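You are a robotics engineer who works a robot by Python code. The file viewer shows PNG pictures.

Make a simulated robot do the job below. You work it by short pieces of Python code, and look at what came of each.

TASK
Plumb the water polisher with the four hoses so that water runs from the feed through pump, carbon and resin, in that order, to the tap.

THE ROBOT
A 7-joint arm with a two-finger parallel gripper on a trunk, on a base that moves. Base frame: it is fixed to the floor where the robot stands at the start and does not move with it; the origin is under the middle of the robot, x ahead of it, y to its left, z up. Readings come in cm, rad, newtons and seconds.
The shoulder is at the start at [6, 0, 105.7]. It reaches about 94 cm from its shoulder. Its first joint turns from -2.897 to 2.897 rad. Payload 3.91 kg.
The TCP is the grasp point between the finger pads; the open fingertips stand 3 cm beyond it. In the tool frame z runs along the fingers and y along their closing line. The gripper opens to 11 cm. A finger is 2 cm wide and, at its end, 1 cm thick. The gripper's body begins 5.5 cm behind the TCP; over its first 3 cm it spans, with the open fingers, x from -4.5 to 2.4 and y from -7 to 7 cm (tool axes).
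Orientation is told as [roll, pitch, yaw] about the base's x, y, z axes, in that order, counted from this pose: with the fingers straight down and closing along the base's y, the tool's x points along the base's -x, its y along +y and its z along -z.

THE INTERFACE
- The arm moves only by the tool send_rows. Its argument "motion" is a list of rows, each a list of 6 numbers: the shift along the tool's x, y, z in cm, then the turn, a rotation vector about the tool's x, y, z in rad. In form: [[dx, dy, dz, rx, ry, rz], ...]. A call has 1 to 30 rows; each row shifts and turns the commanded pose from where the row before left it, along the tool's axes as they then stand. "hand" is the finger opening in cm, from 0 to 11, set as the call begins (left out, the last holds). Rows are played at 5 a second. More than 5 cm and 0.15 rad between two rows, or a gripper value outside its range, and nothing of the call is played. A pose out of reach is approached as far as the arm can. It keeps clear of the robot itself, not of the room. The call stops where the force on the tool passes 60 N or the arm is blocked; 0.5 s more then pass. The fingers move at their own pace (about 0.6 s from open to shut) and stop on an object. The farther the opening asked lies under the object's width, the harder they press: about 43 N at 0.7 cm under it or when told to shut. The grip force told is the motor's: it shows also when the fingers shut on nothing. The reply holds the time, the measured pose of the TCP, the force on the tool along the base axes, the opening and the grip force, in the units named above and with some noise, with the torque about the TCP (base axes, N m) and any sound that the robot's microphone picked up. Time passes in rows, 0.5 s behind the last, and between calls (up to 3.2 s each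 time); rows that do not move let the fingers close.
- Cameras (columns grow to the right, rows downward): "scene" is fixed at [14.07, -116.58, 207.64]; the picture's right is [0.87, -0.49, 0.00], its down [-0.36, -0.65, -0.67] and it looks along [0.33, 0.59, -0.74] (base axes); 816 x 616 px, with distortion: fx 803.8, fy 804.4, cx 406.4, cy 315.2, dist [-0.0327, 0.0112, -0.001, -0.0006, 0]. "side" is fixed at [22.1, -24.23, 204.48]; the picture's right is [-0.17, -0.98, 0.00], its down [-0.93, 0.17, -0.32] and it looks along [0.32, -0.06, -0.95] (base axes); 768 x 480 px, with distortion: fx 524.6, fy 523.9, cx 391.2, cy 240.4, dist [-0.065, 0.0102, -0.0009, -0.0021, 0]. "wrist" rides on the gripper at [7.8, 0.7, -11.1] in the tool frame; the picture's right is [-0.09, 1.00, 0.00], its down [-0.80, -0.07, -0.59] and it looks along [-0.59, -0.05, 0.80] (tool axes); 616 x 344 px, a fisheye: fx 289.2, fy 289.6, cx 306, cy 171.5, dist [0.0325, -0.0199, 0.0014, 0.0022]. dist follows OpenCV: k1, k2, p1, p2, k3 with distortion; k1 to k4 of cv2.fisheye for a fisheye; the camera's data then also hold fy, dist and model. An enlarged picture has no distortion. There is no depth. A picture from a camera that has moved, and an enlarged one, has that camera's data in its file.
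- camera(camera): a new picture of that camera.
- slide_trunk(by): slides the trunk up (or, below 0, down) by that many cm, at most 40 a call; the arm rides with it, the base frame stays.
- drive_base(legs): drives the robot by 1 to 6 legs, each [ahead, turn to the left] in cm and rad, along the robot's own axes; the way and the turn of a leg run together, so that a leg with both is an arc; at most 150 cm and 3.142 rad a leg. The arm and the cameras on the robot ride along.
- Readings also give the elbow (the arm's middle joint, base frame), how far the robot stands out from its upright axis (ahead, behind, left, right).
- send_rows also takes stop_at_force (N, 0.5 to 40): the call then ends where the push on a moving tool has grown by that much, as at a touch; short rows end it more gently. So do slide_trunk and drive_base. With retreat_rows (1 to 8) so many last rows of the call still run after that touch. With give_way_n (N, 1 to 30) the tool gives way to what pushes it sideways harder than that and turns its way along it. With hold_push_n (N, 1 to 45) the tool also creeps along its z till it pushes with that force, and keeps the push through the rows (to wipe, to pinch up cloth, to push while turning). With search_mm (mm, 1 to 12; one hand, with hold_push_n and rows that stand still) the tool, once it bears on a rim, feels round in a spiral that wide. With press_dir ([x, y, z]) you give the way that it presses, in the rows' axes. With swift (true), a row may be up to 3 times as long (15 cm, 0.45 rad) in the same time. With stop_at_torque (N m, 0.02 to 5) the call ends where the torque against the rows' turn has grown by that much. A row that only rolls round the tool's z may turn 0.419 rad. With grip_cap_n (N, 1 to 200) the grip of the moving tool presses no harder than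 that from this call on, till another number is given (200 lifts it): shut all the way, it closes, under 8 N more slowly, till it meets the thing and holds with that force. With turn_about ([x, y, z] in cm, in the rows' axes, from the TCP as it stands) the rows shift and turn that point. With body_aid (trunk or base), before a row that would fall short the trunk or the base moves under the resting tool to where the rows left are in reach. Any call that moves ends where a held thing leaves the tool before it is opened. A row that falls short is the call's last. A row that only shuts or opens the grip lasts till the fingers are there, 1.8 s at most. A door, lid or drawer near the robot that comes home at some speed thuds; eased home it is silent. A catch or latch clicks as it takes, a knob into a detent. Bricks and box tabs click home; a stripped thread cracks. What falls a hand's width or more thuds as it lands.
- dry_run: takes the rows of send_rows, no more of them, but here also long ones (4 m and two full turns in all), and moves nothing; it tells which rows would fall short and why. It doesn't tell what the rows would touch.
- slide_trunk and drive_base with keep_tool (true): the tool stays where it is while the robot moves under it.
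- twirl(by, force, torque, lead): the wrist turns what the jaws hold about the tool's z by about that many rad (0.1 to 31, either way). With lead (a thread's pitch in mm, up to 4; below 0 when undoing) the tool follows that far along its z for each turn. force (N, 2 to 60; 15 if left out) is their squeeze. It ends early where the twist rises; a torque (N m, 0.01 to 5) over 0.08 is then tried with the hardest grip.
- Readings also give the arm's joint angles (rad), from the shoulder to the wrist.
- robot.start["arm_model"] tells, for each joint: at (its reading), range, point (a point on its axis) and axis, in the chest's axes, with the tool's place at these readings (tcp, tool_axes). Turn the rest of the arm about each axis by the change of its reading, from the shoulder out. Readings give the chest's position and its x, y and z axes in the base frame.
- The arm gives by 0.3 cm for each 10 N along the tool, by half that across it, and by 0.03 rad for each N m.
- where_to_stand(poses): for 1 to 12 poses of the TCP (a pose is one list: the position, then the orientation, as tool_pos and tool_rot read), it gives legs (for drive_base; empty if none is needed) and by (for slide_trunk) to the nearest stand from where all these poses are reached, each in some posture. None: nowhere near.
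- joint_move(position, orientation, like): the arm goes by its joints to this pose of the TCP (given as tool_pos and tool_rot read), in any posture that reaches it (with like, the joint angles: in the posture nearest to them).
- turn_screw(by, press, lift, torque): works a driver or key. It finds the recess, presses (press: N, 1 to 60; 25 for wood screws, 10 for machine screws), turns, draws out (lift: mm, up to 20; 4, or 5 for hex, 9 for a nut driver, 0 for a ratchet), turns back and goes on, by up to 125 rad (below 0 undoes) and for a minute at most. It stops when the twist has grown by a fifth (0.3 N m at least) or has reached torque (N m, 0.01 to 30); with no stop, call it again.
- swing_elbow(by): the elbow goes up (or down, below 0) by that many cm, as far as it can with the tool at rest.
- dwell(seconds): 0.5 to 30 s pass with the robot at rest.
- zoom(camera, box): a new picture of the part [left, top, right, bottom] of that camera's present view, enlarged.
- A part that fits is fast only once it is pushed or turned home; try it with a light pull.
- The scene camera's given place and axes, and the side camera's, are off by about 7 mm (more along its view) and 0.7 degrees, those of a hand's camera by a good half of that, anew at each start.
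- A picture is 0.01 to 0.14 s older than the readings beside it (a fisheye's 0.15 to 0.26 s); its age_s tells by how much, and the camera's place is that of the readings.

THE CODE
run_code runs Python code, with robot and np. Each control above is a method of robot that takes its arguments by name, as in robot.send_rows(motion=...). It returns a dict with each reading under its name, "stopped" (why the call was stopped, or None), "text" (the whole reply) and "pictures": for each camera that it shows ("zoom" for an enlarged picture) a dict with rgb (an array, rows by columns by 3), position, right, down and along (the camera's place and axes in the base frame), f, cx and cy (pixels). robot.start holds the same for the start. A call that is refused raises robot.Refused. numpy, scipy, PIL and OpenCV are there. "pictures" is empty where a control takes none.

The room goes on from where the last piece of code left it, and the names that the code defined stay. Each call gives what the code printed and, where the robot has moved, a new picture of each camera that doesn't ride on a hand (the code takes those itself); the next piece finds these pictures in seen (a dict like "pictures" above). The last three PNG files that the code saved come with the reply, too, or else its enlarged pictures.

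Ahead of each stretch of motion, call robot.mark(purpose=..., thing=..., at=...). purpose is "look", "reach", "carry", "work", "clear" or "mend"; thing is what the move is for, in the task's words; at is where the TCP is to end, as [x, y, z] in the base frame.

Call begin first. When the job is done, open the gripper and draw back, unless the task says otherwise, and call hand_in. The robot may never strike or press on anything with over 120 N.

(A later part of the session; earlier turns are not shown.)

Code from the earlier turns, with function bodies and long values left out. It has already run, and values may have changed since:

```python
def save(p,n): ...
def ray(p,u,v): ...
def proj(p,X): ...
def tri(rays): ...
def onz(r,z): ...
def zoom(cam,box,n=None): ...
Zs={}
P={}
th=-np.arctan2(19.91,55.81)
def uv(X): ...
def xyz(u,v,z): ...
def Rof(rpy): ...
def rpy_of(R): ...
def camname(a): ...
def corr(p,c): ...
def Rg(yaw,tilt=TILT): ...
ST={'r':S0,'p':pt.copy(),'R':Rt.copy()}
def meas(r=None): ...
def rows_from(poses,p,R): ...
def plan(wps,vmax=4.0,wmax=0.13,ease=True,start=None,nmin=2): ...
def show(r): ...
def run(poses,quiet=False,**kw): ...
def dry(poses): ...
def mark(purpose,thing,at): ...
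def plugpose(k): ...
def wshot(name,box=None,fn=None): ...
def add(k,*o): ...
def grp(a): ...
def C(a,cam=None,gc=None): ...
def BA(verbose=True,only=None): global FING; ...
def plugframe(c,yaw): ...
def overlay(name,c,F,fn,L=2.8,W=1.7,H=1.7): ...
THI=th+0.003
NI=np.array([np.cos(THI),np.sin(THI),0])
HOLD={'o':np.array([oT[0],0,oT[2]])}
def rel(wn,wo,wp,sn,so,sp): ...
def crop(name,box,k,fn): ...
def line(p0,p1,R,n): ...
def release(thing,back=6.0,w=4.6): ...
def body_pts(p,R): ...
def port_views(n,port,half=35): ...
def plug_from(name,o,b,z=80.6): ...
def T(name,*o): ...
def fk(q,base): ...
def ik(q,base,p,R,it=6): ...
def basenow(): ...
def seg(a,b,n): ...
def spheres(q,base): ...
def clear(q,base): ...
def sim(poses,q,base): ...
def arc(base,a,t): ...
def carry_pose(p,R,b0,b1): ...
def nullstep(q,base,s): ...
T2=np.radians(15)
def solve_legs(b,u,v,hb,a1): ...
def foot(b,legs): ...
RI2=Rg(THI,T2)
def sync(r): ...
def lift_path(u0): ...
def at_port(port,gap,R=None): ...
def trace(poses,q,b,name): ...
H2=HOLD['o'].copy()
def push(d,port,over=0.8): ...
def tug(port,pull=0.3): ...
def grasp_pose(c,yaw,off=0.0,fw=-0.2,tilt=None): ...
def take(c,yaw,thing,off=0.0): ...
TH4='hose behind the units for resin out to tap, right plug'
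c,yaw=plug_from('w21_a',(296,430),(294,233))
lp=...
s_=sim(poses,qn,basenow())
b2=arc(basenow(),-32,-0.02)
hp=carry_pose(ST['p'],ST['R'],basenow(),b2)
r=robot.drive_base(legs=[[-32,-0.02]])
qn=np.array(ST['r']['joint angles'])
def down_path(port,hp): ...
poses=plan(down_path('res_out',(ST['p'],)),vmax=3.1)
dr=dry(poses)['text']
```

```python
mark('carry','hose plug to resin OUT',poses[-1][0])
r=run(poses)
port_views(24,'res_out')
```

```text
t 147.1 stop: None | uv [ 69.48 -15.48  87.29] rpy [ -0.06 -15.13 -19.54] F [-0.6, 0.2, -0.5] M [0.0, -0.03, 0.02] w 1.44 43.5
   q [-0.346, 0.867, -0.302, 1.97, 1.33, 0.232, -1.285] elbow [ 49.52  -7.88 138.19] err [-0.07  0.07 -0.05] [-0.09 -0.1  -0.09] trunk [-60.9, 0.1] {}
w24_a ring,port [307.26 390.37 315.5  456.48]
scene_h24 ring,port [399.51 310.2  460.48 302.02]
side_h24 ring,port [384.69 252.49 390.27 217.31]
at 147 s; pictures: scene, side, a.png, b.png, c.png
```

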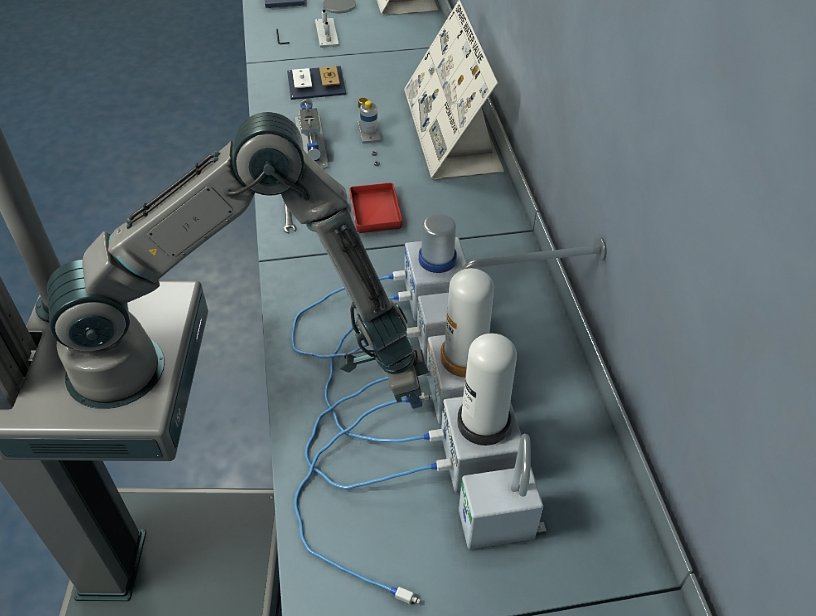

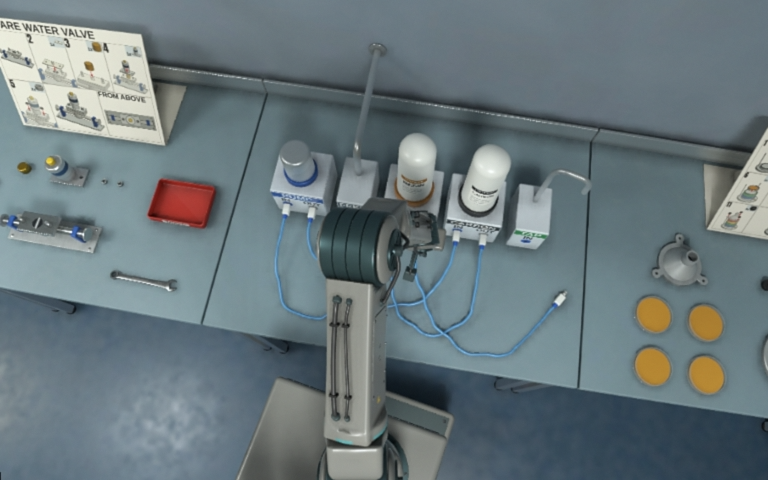

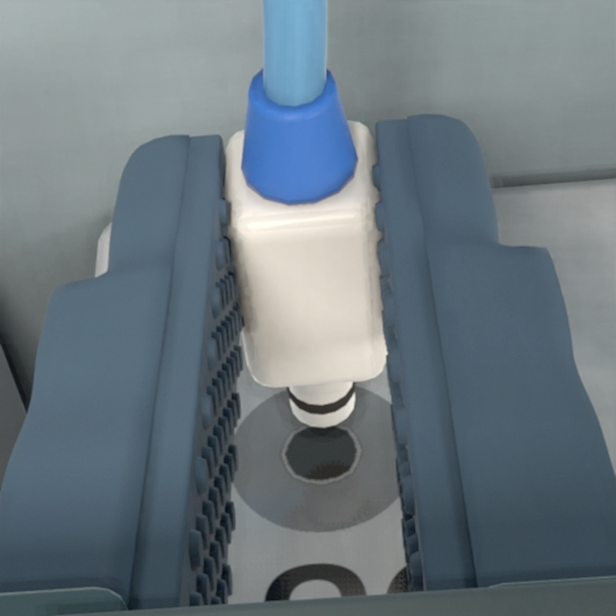

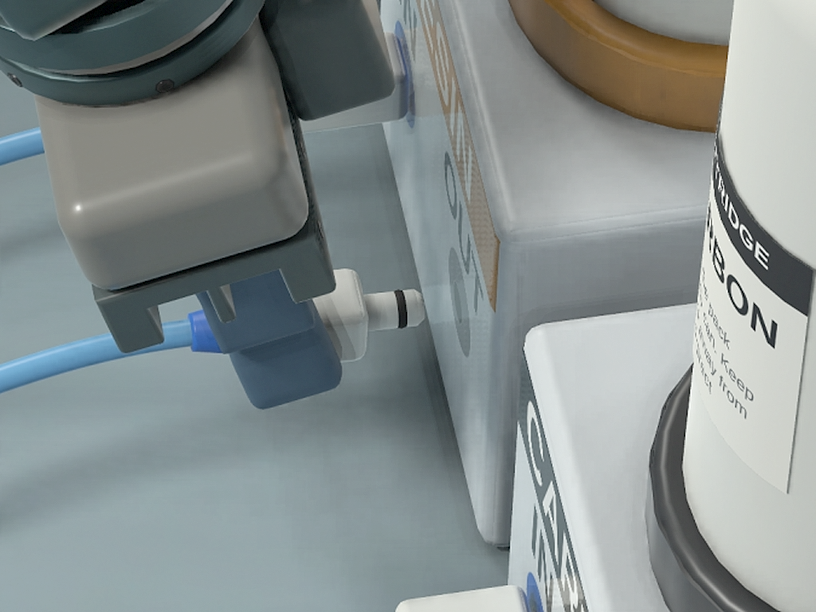

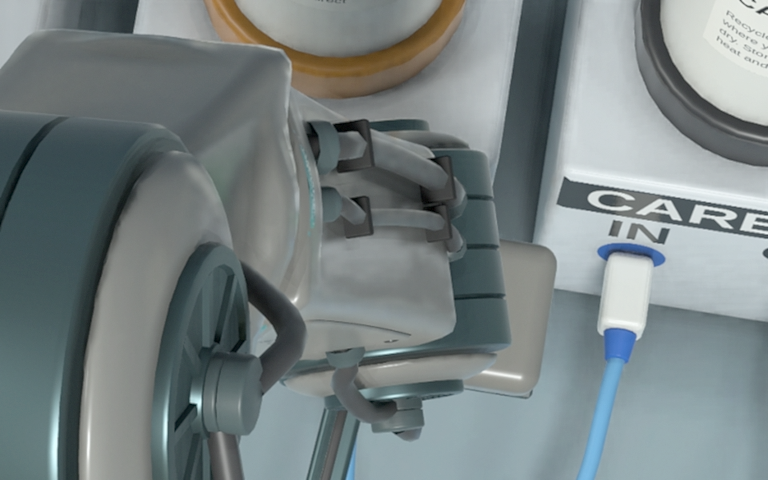

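```python
d=rel('w24_a',(321.5,384),(321,453),'scene_h24',(401,308.5),(458.5,302))
r=push(d,'resin OUT',over=0.75)
if 'snap' in r['text']: tug('resin OUT')
u,v=proj(C('scene'),P['res_out']-NI*1.0)[0];zoom('scene',[u-35,v-35,u+35,v+35],'c.png')
Zs['side_D3']=zoom('side',[510,270,606,330],'a.png');Zs['scene_D3']=zoom('scene',[350,530,464,616],'b.png')
```

```text
port-ring n,v,z [ 1.25 -0.1   0.11] [0.01, 0.01] [0.02, 0.02] [ 72.89 -15.37  84.55] [ 74.15 -15.47  84.66]
t 149.2 stop: None | uv [ 71.73 -15.54  87.51] rpy [  0.06 -14.5  -19.42] F [-12.1, 5.7, 0.2] M [0.09, 0.22, 0.07] w 1.44 43.2
   q [-0.414, 0.916, -0.401, 1.883, 1.215, 0.328, -1.124] elbow [ 50.08  -5.81 136.54] err [-0.54  0.1   0.07] [0.22 0.46 0.05] trunk [-60.9, 0.1] {}
heard: snap
t 149.8 stop: None | uv [ 71.71 -15.54  87.48] rpy [ -0.06 -15.01 -19.37] F [2.7, 0.6, -3.0] M [0.0, 0.01, 0.06] w 1.44 42.9
   q [-0.394, 0.904, -0.375, 1.897, 1.239, 0.3, -1.161] elbow [ 50.21  -6.32 137.26] err [0.28 0.11 0.04] [-0.06  0.01  0.08] trunk [-60.9, 0.1] {}
moved back by 0.022189058543696738 pull 2.345826051143627 None
at 150 s; pictures: scene, side, c.png, a.png, b.png
```

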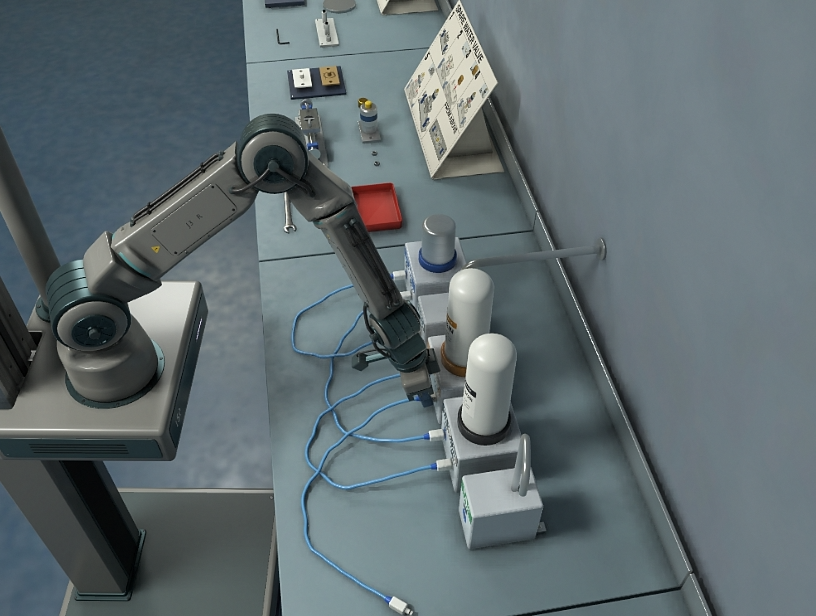

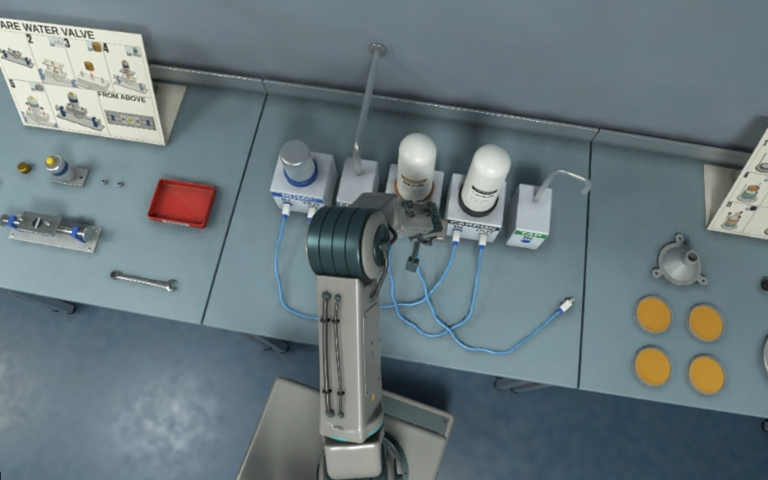

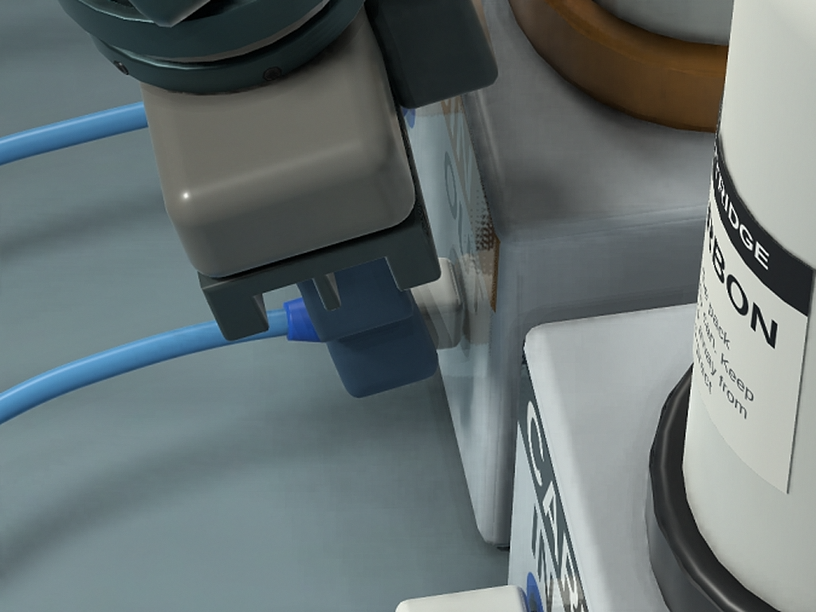

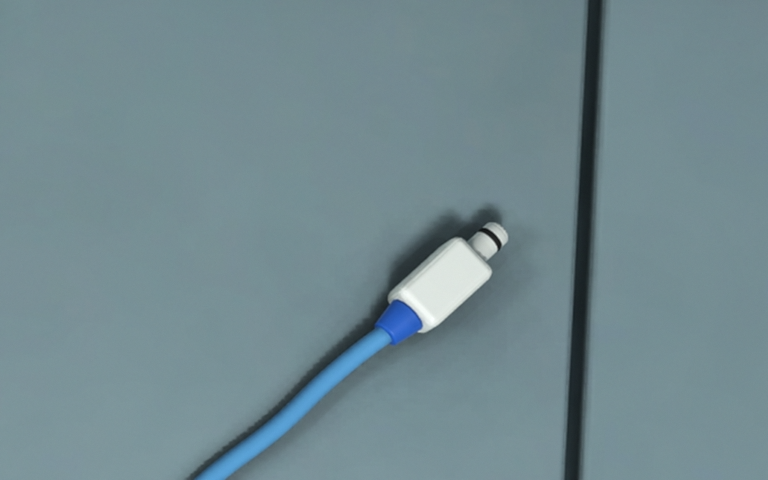

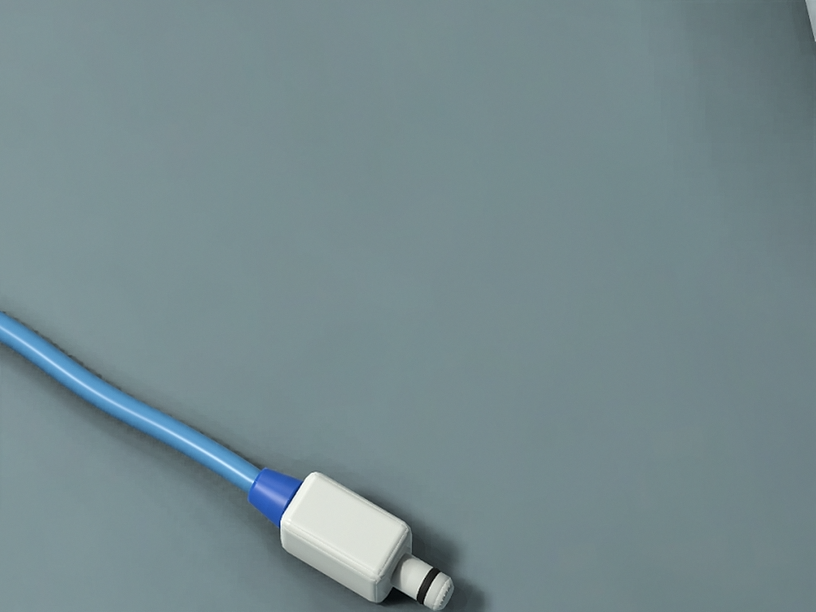

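```python
c,yaw=plug_from('side_D3',(490,238),(384,335));plug_from('scene_D3',(428,586),(256,485))
pm=meas()[0];p1=ST['p']-NI*0.22
mark('work','light pull on the plug in resin OUT',p1)
r=run([(p1,ST['R'])]);mv=(pm-meas()[0])@NI;F=np.array(r['wrist_force'])@NI;print(mv,F)
assert mv<0.15 and F>4
g,R=grasp_pose(c,yaw);pre=g-7*R[:,2]
release('hose plug in resin OUT')
TH4b='hose for resin out to tap, free plug'
mark('reach',TH4b,g)
poses=plan([(xyz(63.5,-33,96),Rg(th-.35,T2)),(pre,R)],vmax=4.5);trace(poses,np.array(ST['r']['joint angles']),basenow(),'reach')
r=run(poses)
wshot('w25',fn='a.png');wshot('w25_a',[240,20,380,160],'b.png');
```

```text
len 4.684510160646618 c [ 60.97 -52.84  80.6 ] yaw -40.200532293274456
len 4.594746585620356 c [ 60.96 -52.87  80.6 ] yaw -40.10283931522291
t 150.2 stop: None | uv [ 71.7  -15.54  87.47] rpy [ -0.11 -15.3  -19.19] F [6.7, -1.6, -2.8] M [-0.01, -0.04, 0.04] w 1.44 43.2
   q [-0.386, 0.899, -0.361, 1.904, 1.251, 0.288, -1.178] elbow [ 50.01  -6.54 137.23] err [0.49 0.11 0.03] [-0.2  -0.24  0.24] trunk [-60.9, 0.1] {}
0.009428639907088258 6.850273334472281
t 152.6 stop: None | uv [ 69.78 -15.7   93.3 ] rpy [ -0.11 -14.95 -19.48] F [-0.1, 0.1, 0.5] M [-0.01, 0.0, 0.02] w 4.56 0.0
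   q [-0.482, 0.77, -0.487, 1.984, 1.107, 0.374, -1.038] elbow [ 46.21  -5.04 141.58] err [ 0.12 -0.04  0.06] [-0.09  0.08 -0.05] trunk [-60.9, 0.1] {}
   reach 11 end [ 0.14  0.96 -0.63  1.81  1.25  0.51 -1.06] min|q6| 0.37 step 0.08 limit 0.5 4 [(2.7, 'resin', 'tips'), (4.0, 'carbon', 'tips')]
t 155.2 stop: None | uv [ 58.82 -51.16  90.04] rpy [ -0.29 -14.84 -59.82] F [-0.6, -0.1, -0.4] M [0.02, 0.03, -0.01] w 4.56 0.2
   q [0.134, 0.967, -0.635, 1.808, 1.248, 0.517, -1.058] elbow [ 49.37 -24.27 135.43] err [-0.02 -0.12  0.05] [-0.    0.32 -0.06] trunk [-60.9, 0.1] {}
at 155 s; pictures: scene, side, a.png, b.png
```

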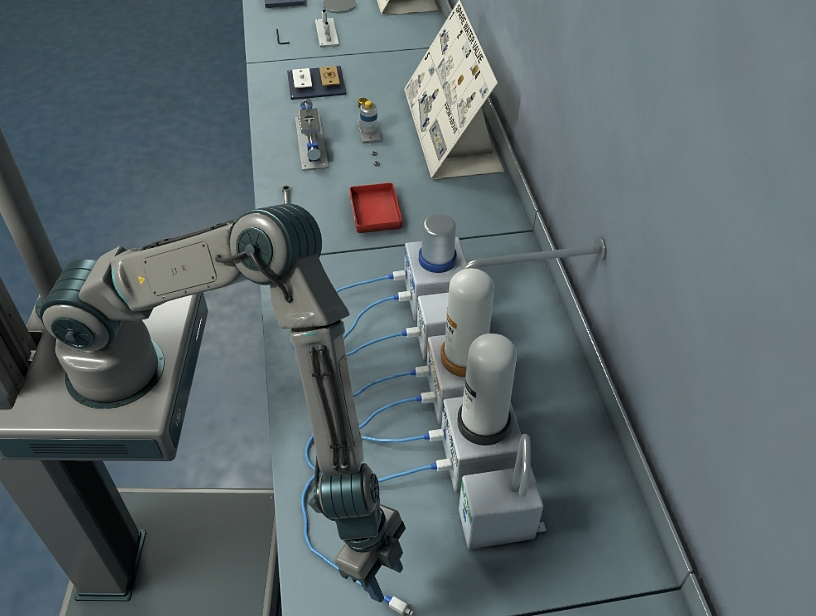

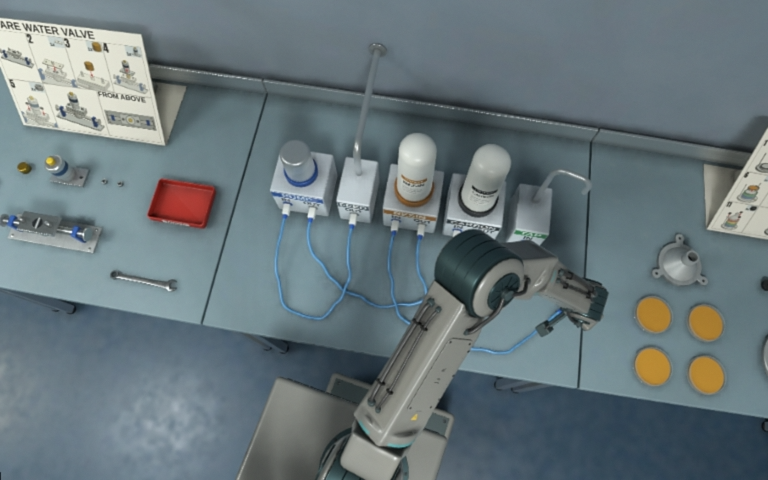

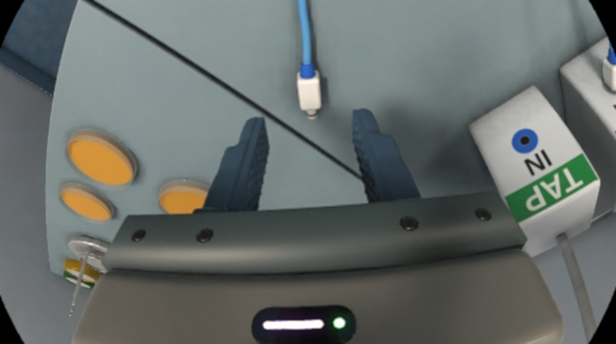

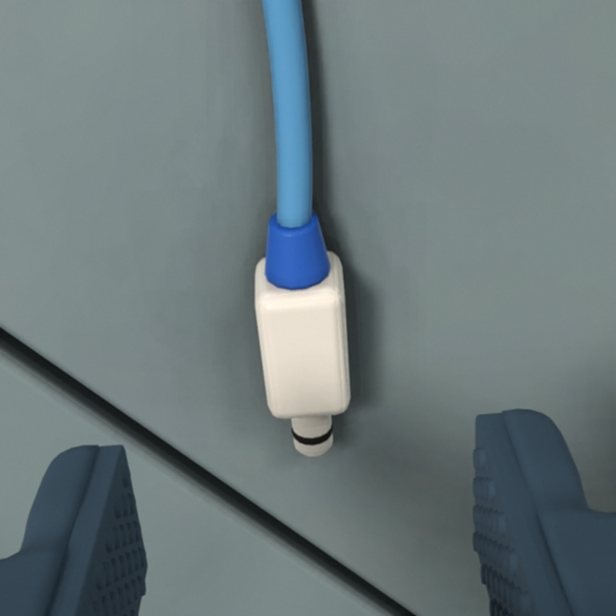

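```python
c,yaw=plug_from('w25_a',(312,429),(293,219))
r=take(c,yaw,TH4b)
HOLD['o']=H2.copy()
pre=at_port('tap_in',1.0);pre=(pre[0]+xyz(.05,0,0),pre[1])
mark('carry','hose plug to tap IN',pre[0])
poses=plan([(xyz(61.8,-49.5,87),Rg(yaw+.2,T2)),(xyz(66.3,-42.2,88.2),Rg(THI-.08,T2)),pre],vmax=2.8);print(len(poses))
r=run(poses)
port_views(26,'tap_in')
```

```text
len 4.583441089729681 c [ 60.99 -52.83  80.6 ] yaw -40.33649131786822
t 156.7 stop: None | uv [ 60.33 -51.96  83.32] rpy [ -0.29 -14.95 -59.7 ] F [-0.3, -0.2, 0.8] M [0.0, 0.0, 0.01] w 4.56 0.0
   q [0.201, 1.114, -0.545, 1.691, 1.339, 0.457, -1.114] elbow [ 50.93 -26.76 130.52] err [0.07 0.14 0.09] [-0.1   0.26  0.19] trunk [-60.9, 0.1] {}
t 157.5 stop: None | uv [ 60.29 -51.94  83.29] rpy [ -0.29 -14.95 -59.93] F [-1.1, 0.2, 0.0] M [0.0, -0.02, 0.03] w 1.48 42.8
   q [0.201, 1.114, -0.545, 1.693, 1.34, 0.457, -1.11] elbow [ 50.93 -26.76 130.52] err [0.03 0.16 0.06] [-0.1   0.26 -0.04] trunk [-60.9, 0.1] {}
9
t 159.7 stop: None | uv [ 69.5  -40.91  87.42] rpy [ -0.29 -14.9  -19.65] F [-0.1, -0.7, -0.4] M [0.0, 0.01, 0.01] w 1.48 42.9
   q [0.063, 1.009, -0.461, 1.67, 1.138, 0.548, -1.449] elbow [ 51.24 -21.59 133.81] err [-0.03 -0.01  0.03] [-0.23  0.19 -0.26] trunk [-60.9, 0.1] {}
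w26_a ring,port [325.67 373.7  333.18 443.38]
scene_h26 ring,port [392.11 309.63 462.43 298.92]
side_h26 ring,port [382.9  256.98 386.21 219.91]
at 160 s; pictures: scene, side, a.png, b.png, c.png
```

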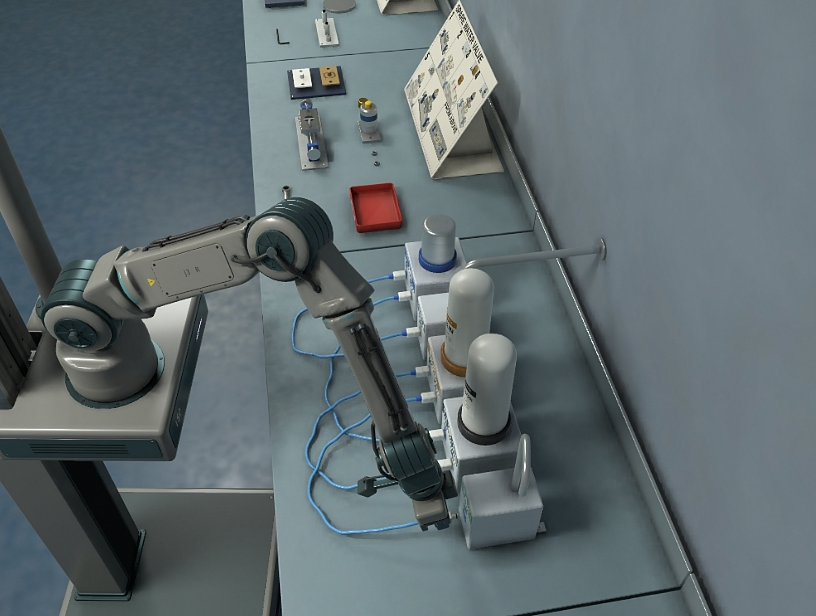

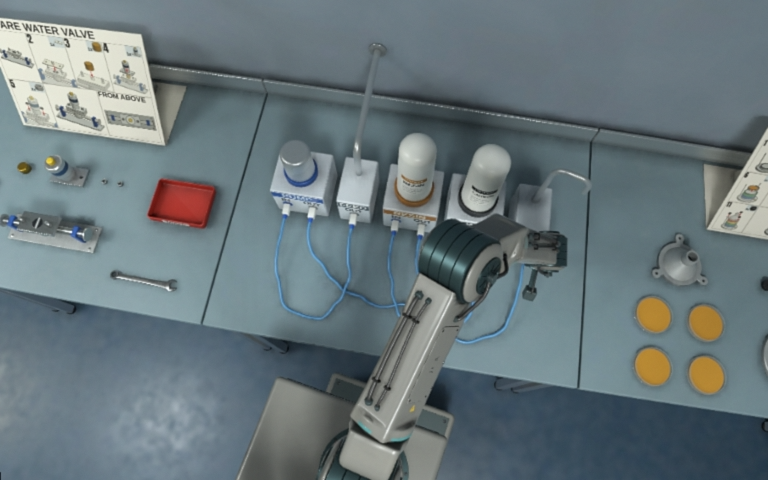

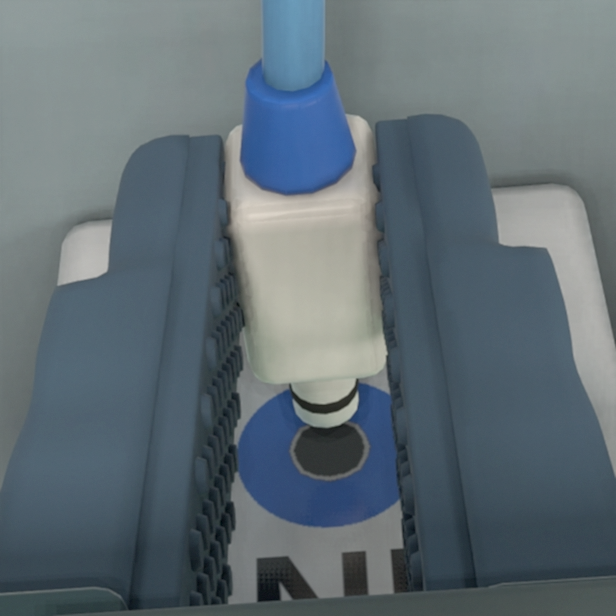

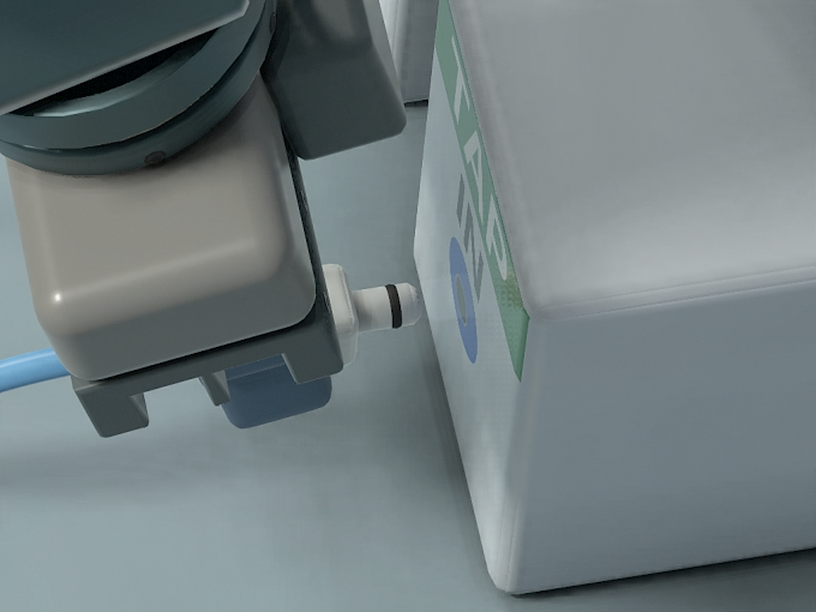

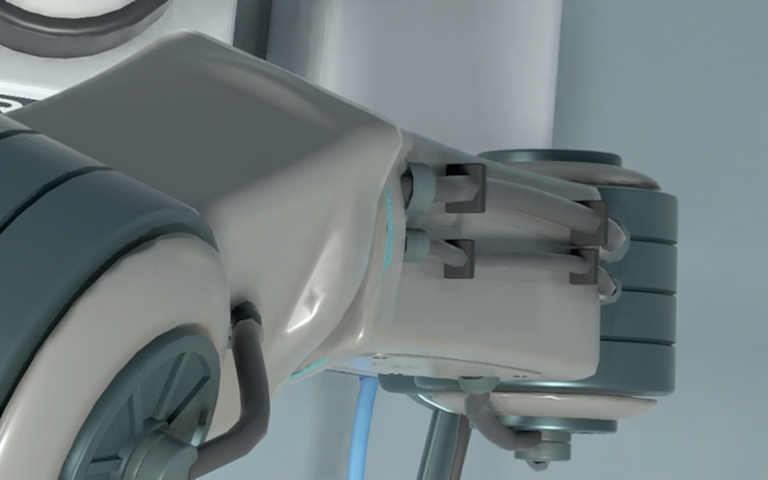

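```python
d=rel('w26_a',(324,383),(330,450),'scene_h26',(392.5,306.5),(461,300))
r=push(d,'tap IN',over=0.8)
if 'snap' in r['text']: tug('tap IN',0.42)
u,v=proj(C('scene'),P['tap_in']-NI*1.0)[0];zoom('scene',[u-35,v-35,u+35,v+35],'c.png');
```

```text
port-ring n,v,z [ 1.36 -0.04 -0.03] [0.01, 0.01] [0.02, 0.02] [ 72.79 -40.91  84.92] [ 74.15 -40.95  84.89]
t 161.8 stop: None | uv [ 71.73 -40.92  87.42] rpy [  0.06 -14.38 -19.6 ] F [-11.7, 7.0, 0.8] M [0.14, 0.17, 0.05] w 1.48 43.1
   q [0.026, 1.056, -0.506, 1.576, 1.096, 0.609, -1.347] elbow [ 52.14 -20.89 132.1 ] err [-0.68  0.01  0.06] [ 0.26  0.56 -0.12] trunk [-60.9, 0.1] {}
heard: snap
t 162.7 stop: None | uv [ 71.69 -40.8   87.4 ] rpy [ -0.29 -15.36 -19.65] F [7.1, -5.2, -0.1] M [-0.1, -0.08, -0.06] w 1.48 43.1
   q [0.042, 1.038, -0.482, 1.604, 1.124, 0.574, -1.391] elbow [ 51.74 -21.14 132.79] err [0.38 0.14 0.04] [-0.38 -0.24 -0.27] trunk [-60.9, 0.1] {}
moved back by 0.04331312348365448 pull 8.426859273380138 None
at 163 s; pictures: scene, side, c.png
```

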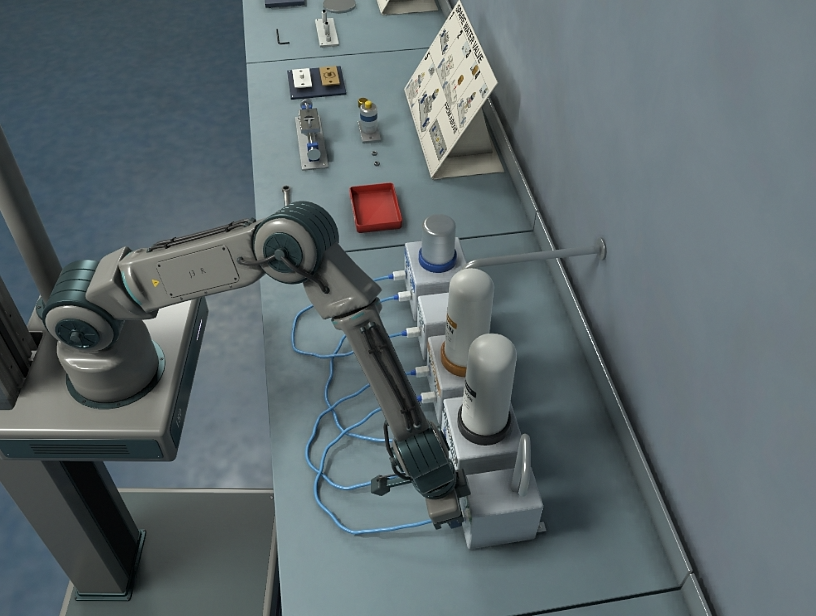

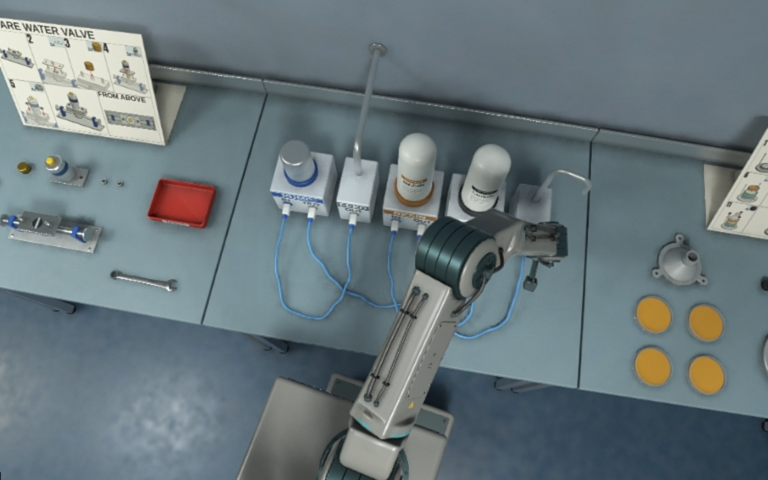

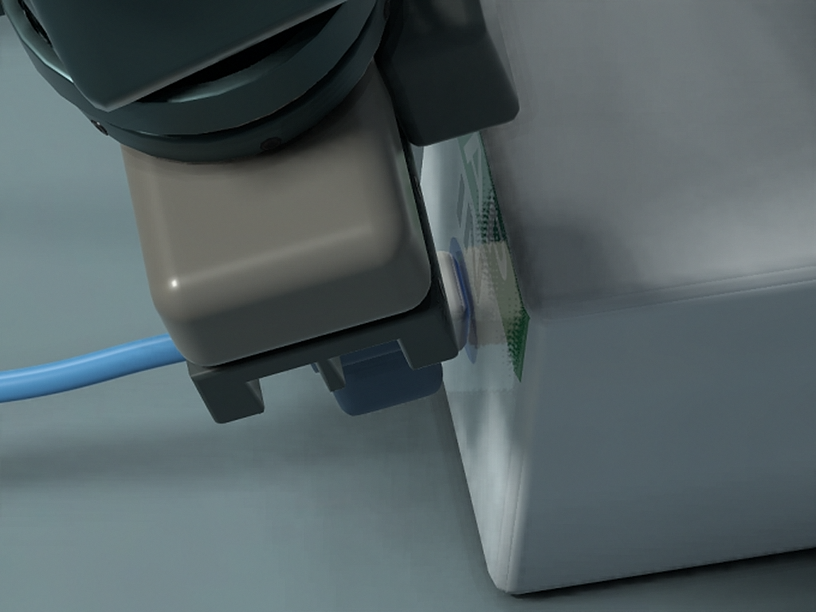

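```python
p,R=ST['p'],ST['R']
end=(xyz(50,-47,113),Rg(th-.15,T2))
poses=[(p,R)]+plan([(p-7*R[:,2],R),end],vmax=3.8)
trace(poses,np.array(ST['r']['joint angles']),basenow(),'clear')
mark('clear','hose plug in tap IN',end[0])
r=run(poses,hand=7)
zoom('side',[255,170,415,330],'a.png');zoom('side',[375,185,575,345],'b.png');zoom('scene',[280,240,560,560],'c.png');
```

```text
clear 13 end [-0.02  0.38 -0.93  2.    0.7   0.84 -1.31] min|q6| 0.57 step 0.07 limit 0.56 4 [(-0.1, 'tap', 'fingers'), (2.6, 'carbon', 'body')]
t 167.1 stop: None | uv [ 49.97 -46.93 112.93] rpy [  0.   -15.13 -28.13] F [0.8, 0.1, 0.1] M [0.0, 0.02, 0.0] w 7.01 0.1
   q [-0.019, 0.384, -0.923, 2.004, 0.7, 0.843, -1.319] elbow [ 34.21 -17.64 150.61] err [-0.03  0.07 -0.07] [-0.06 -0.11  0.1 ] trunk [-60.9, 0.1] {}
at 167 s; pictures: scene, side, a.png, b.png, c.png
```

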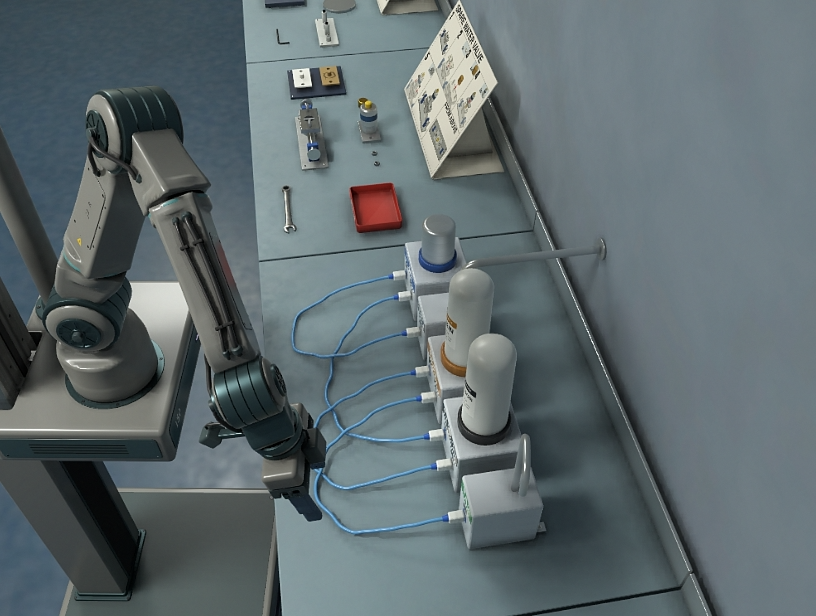

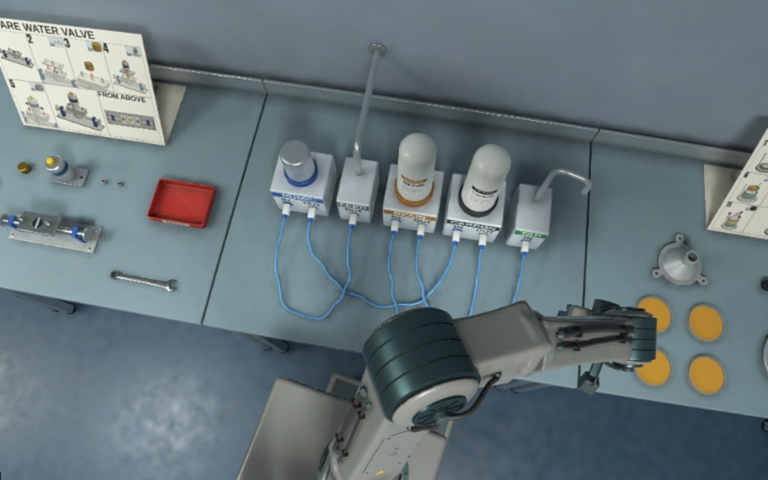

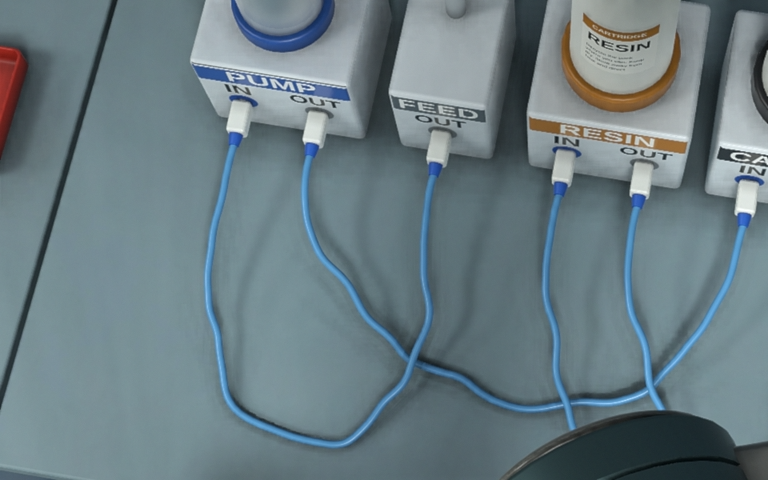

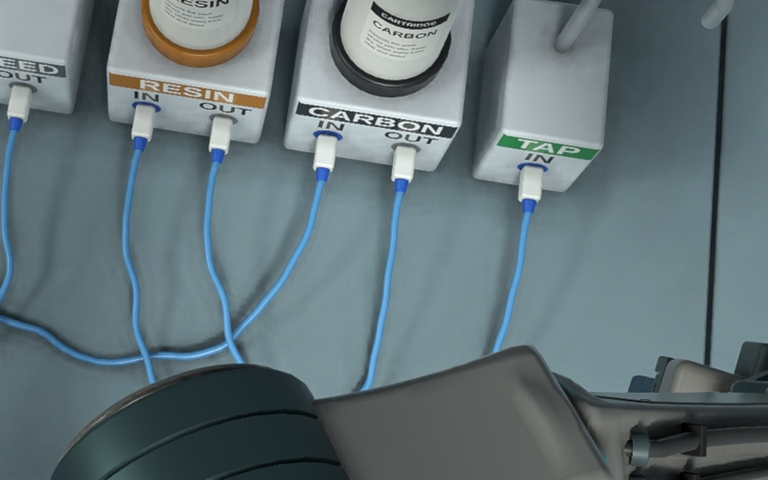

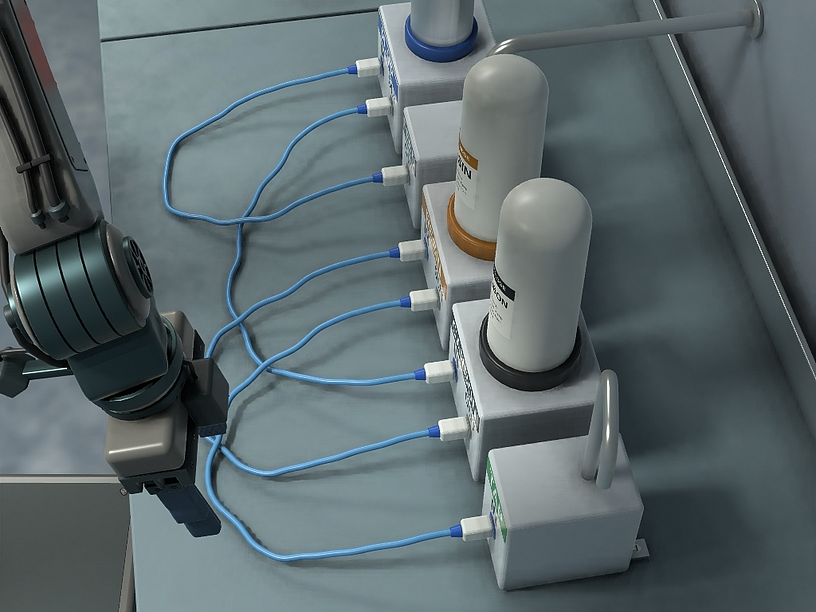

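Request:
hand_in()

```text
Handed in.
```

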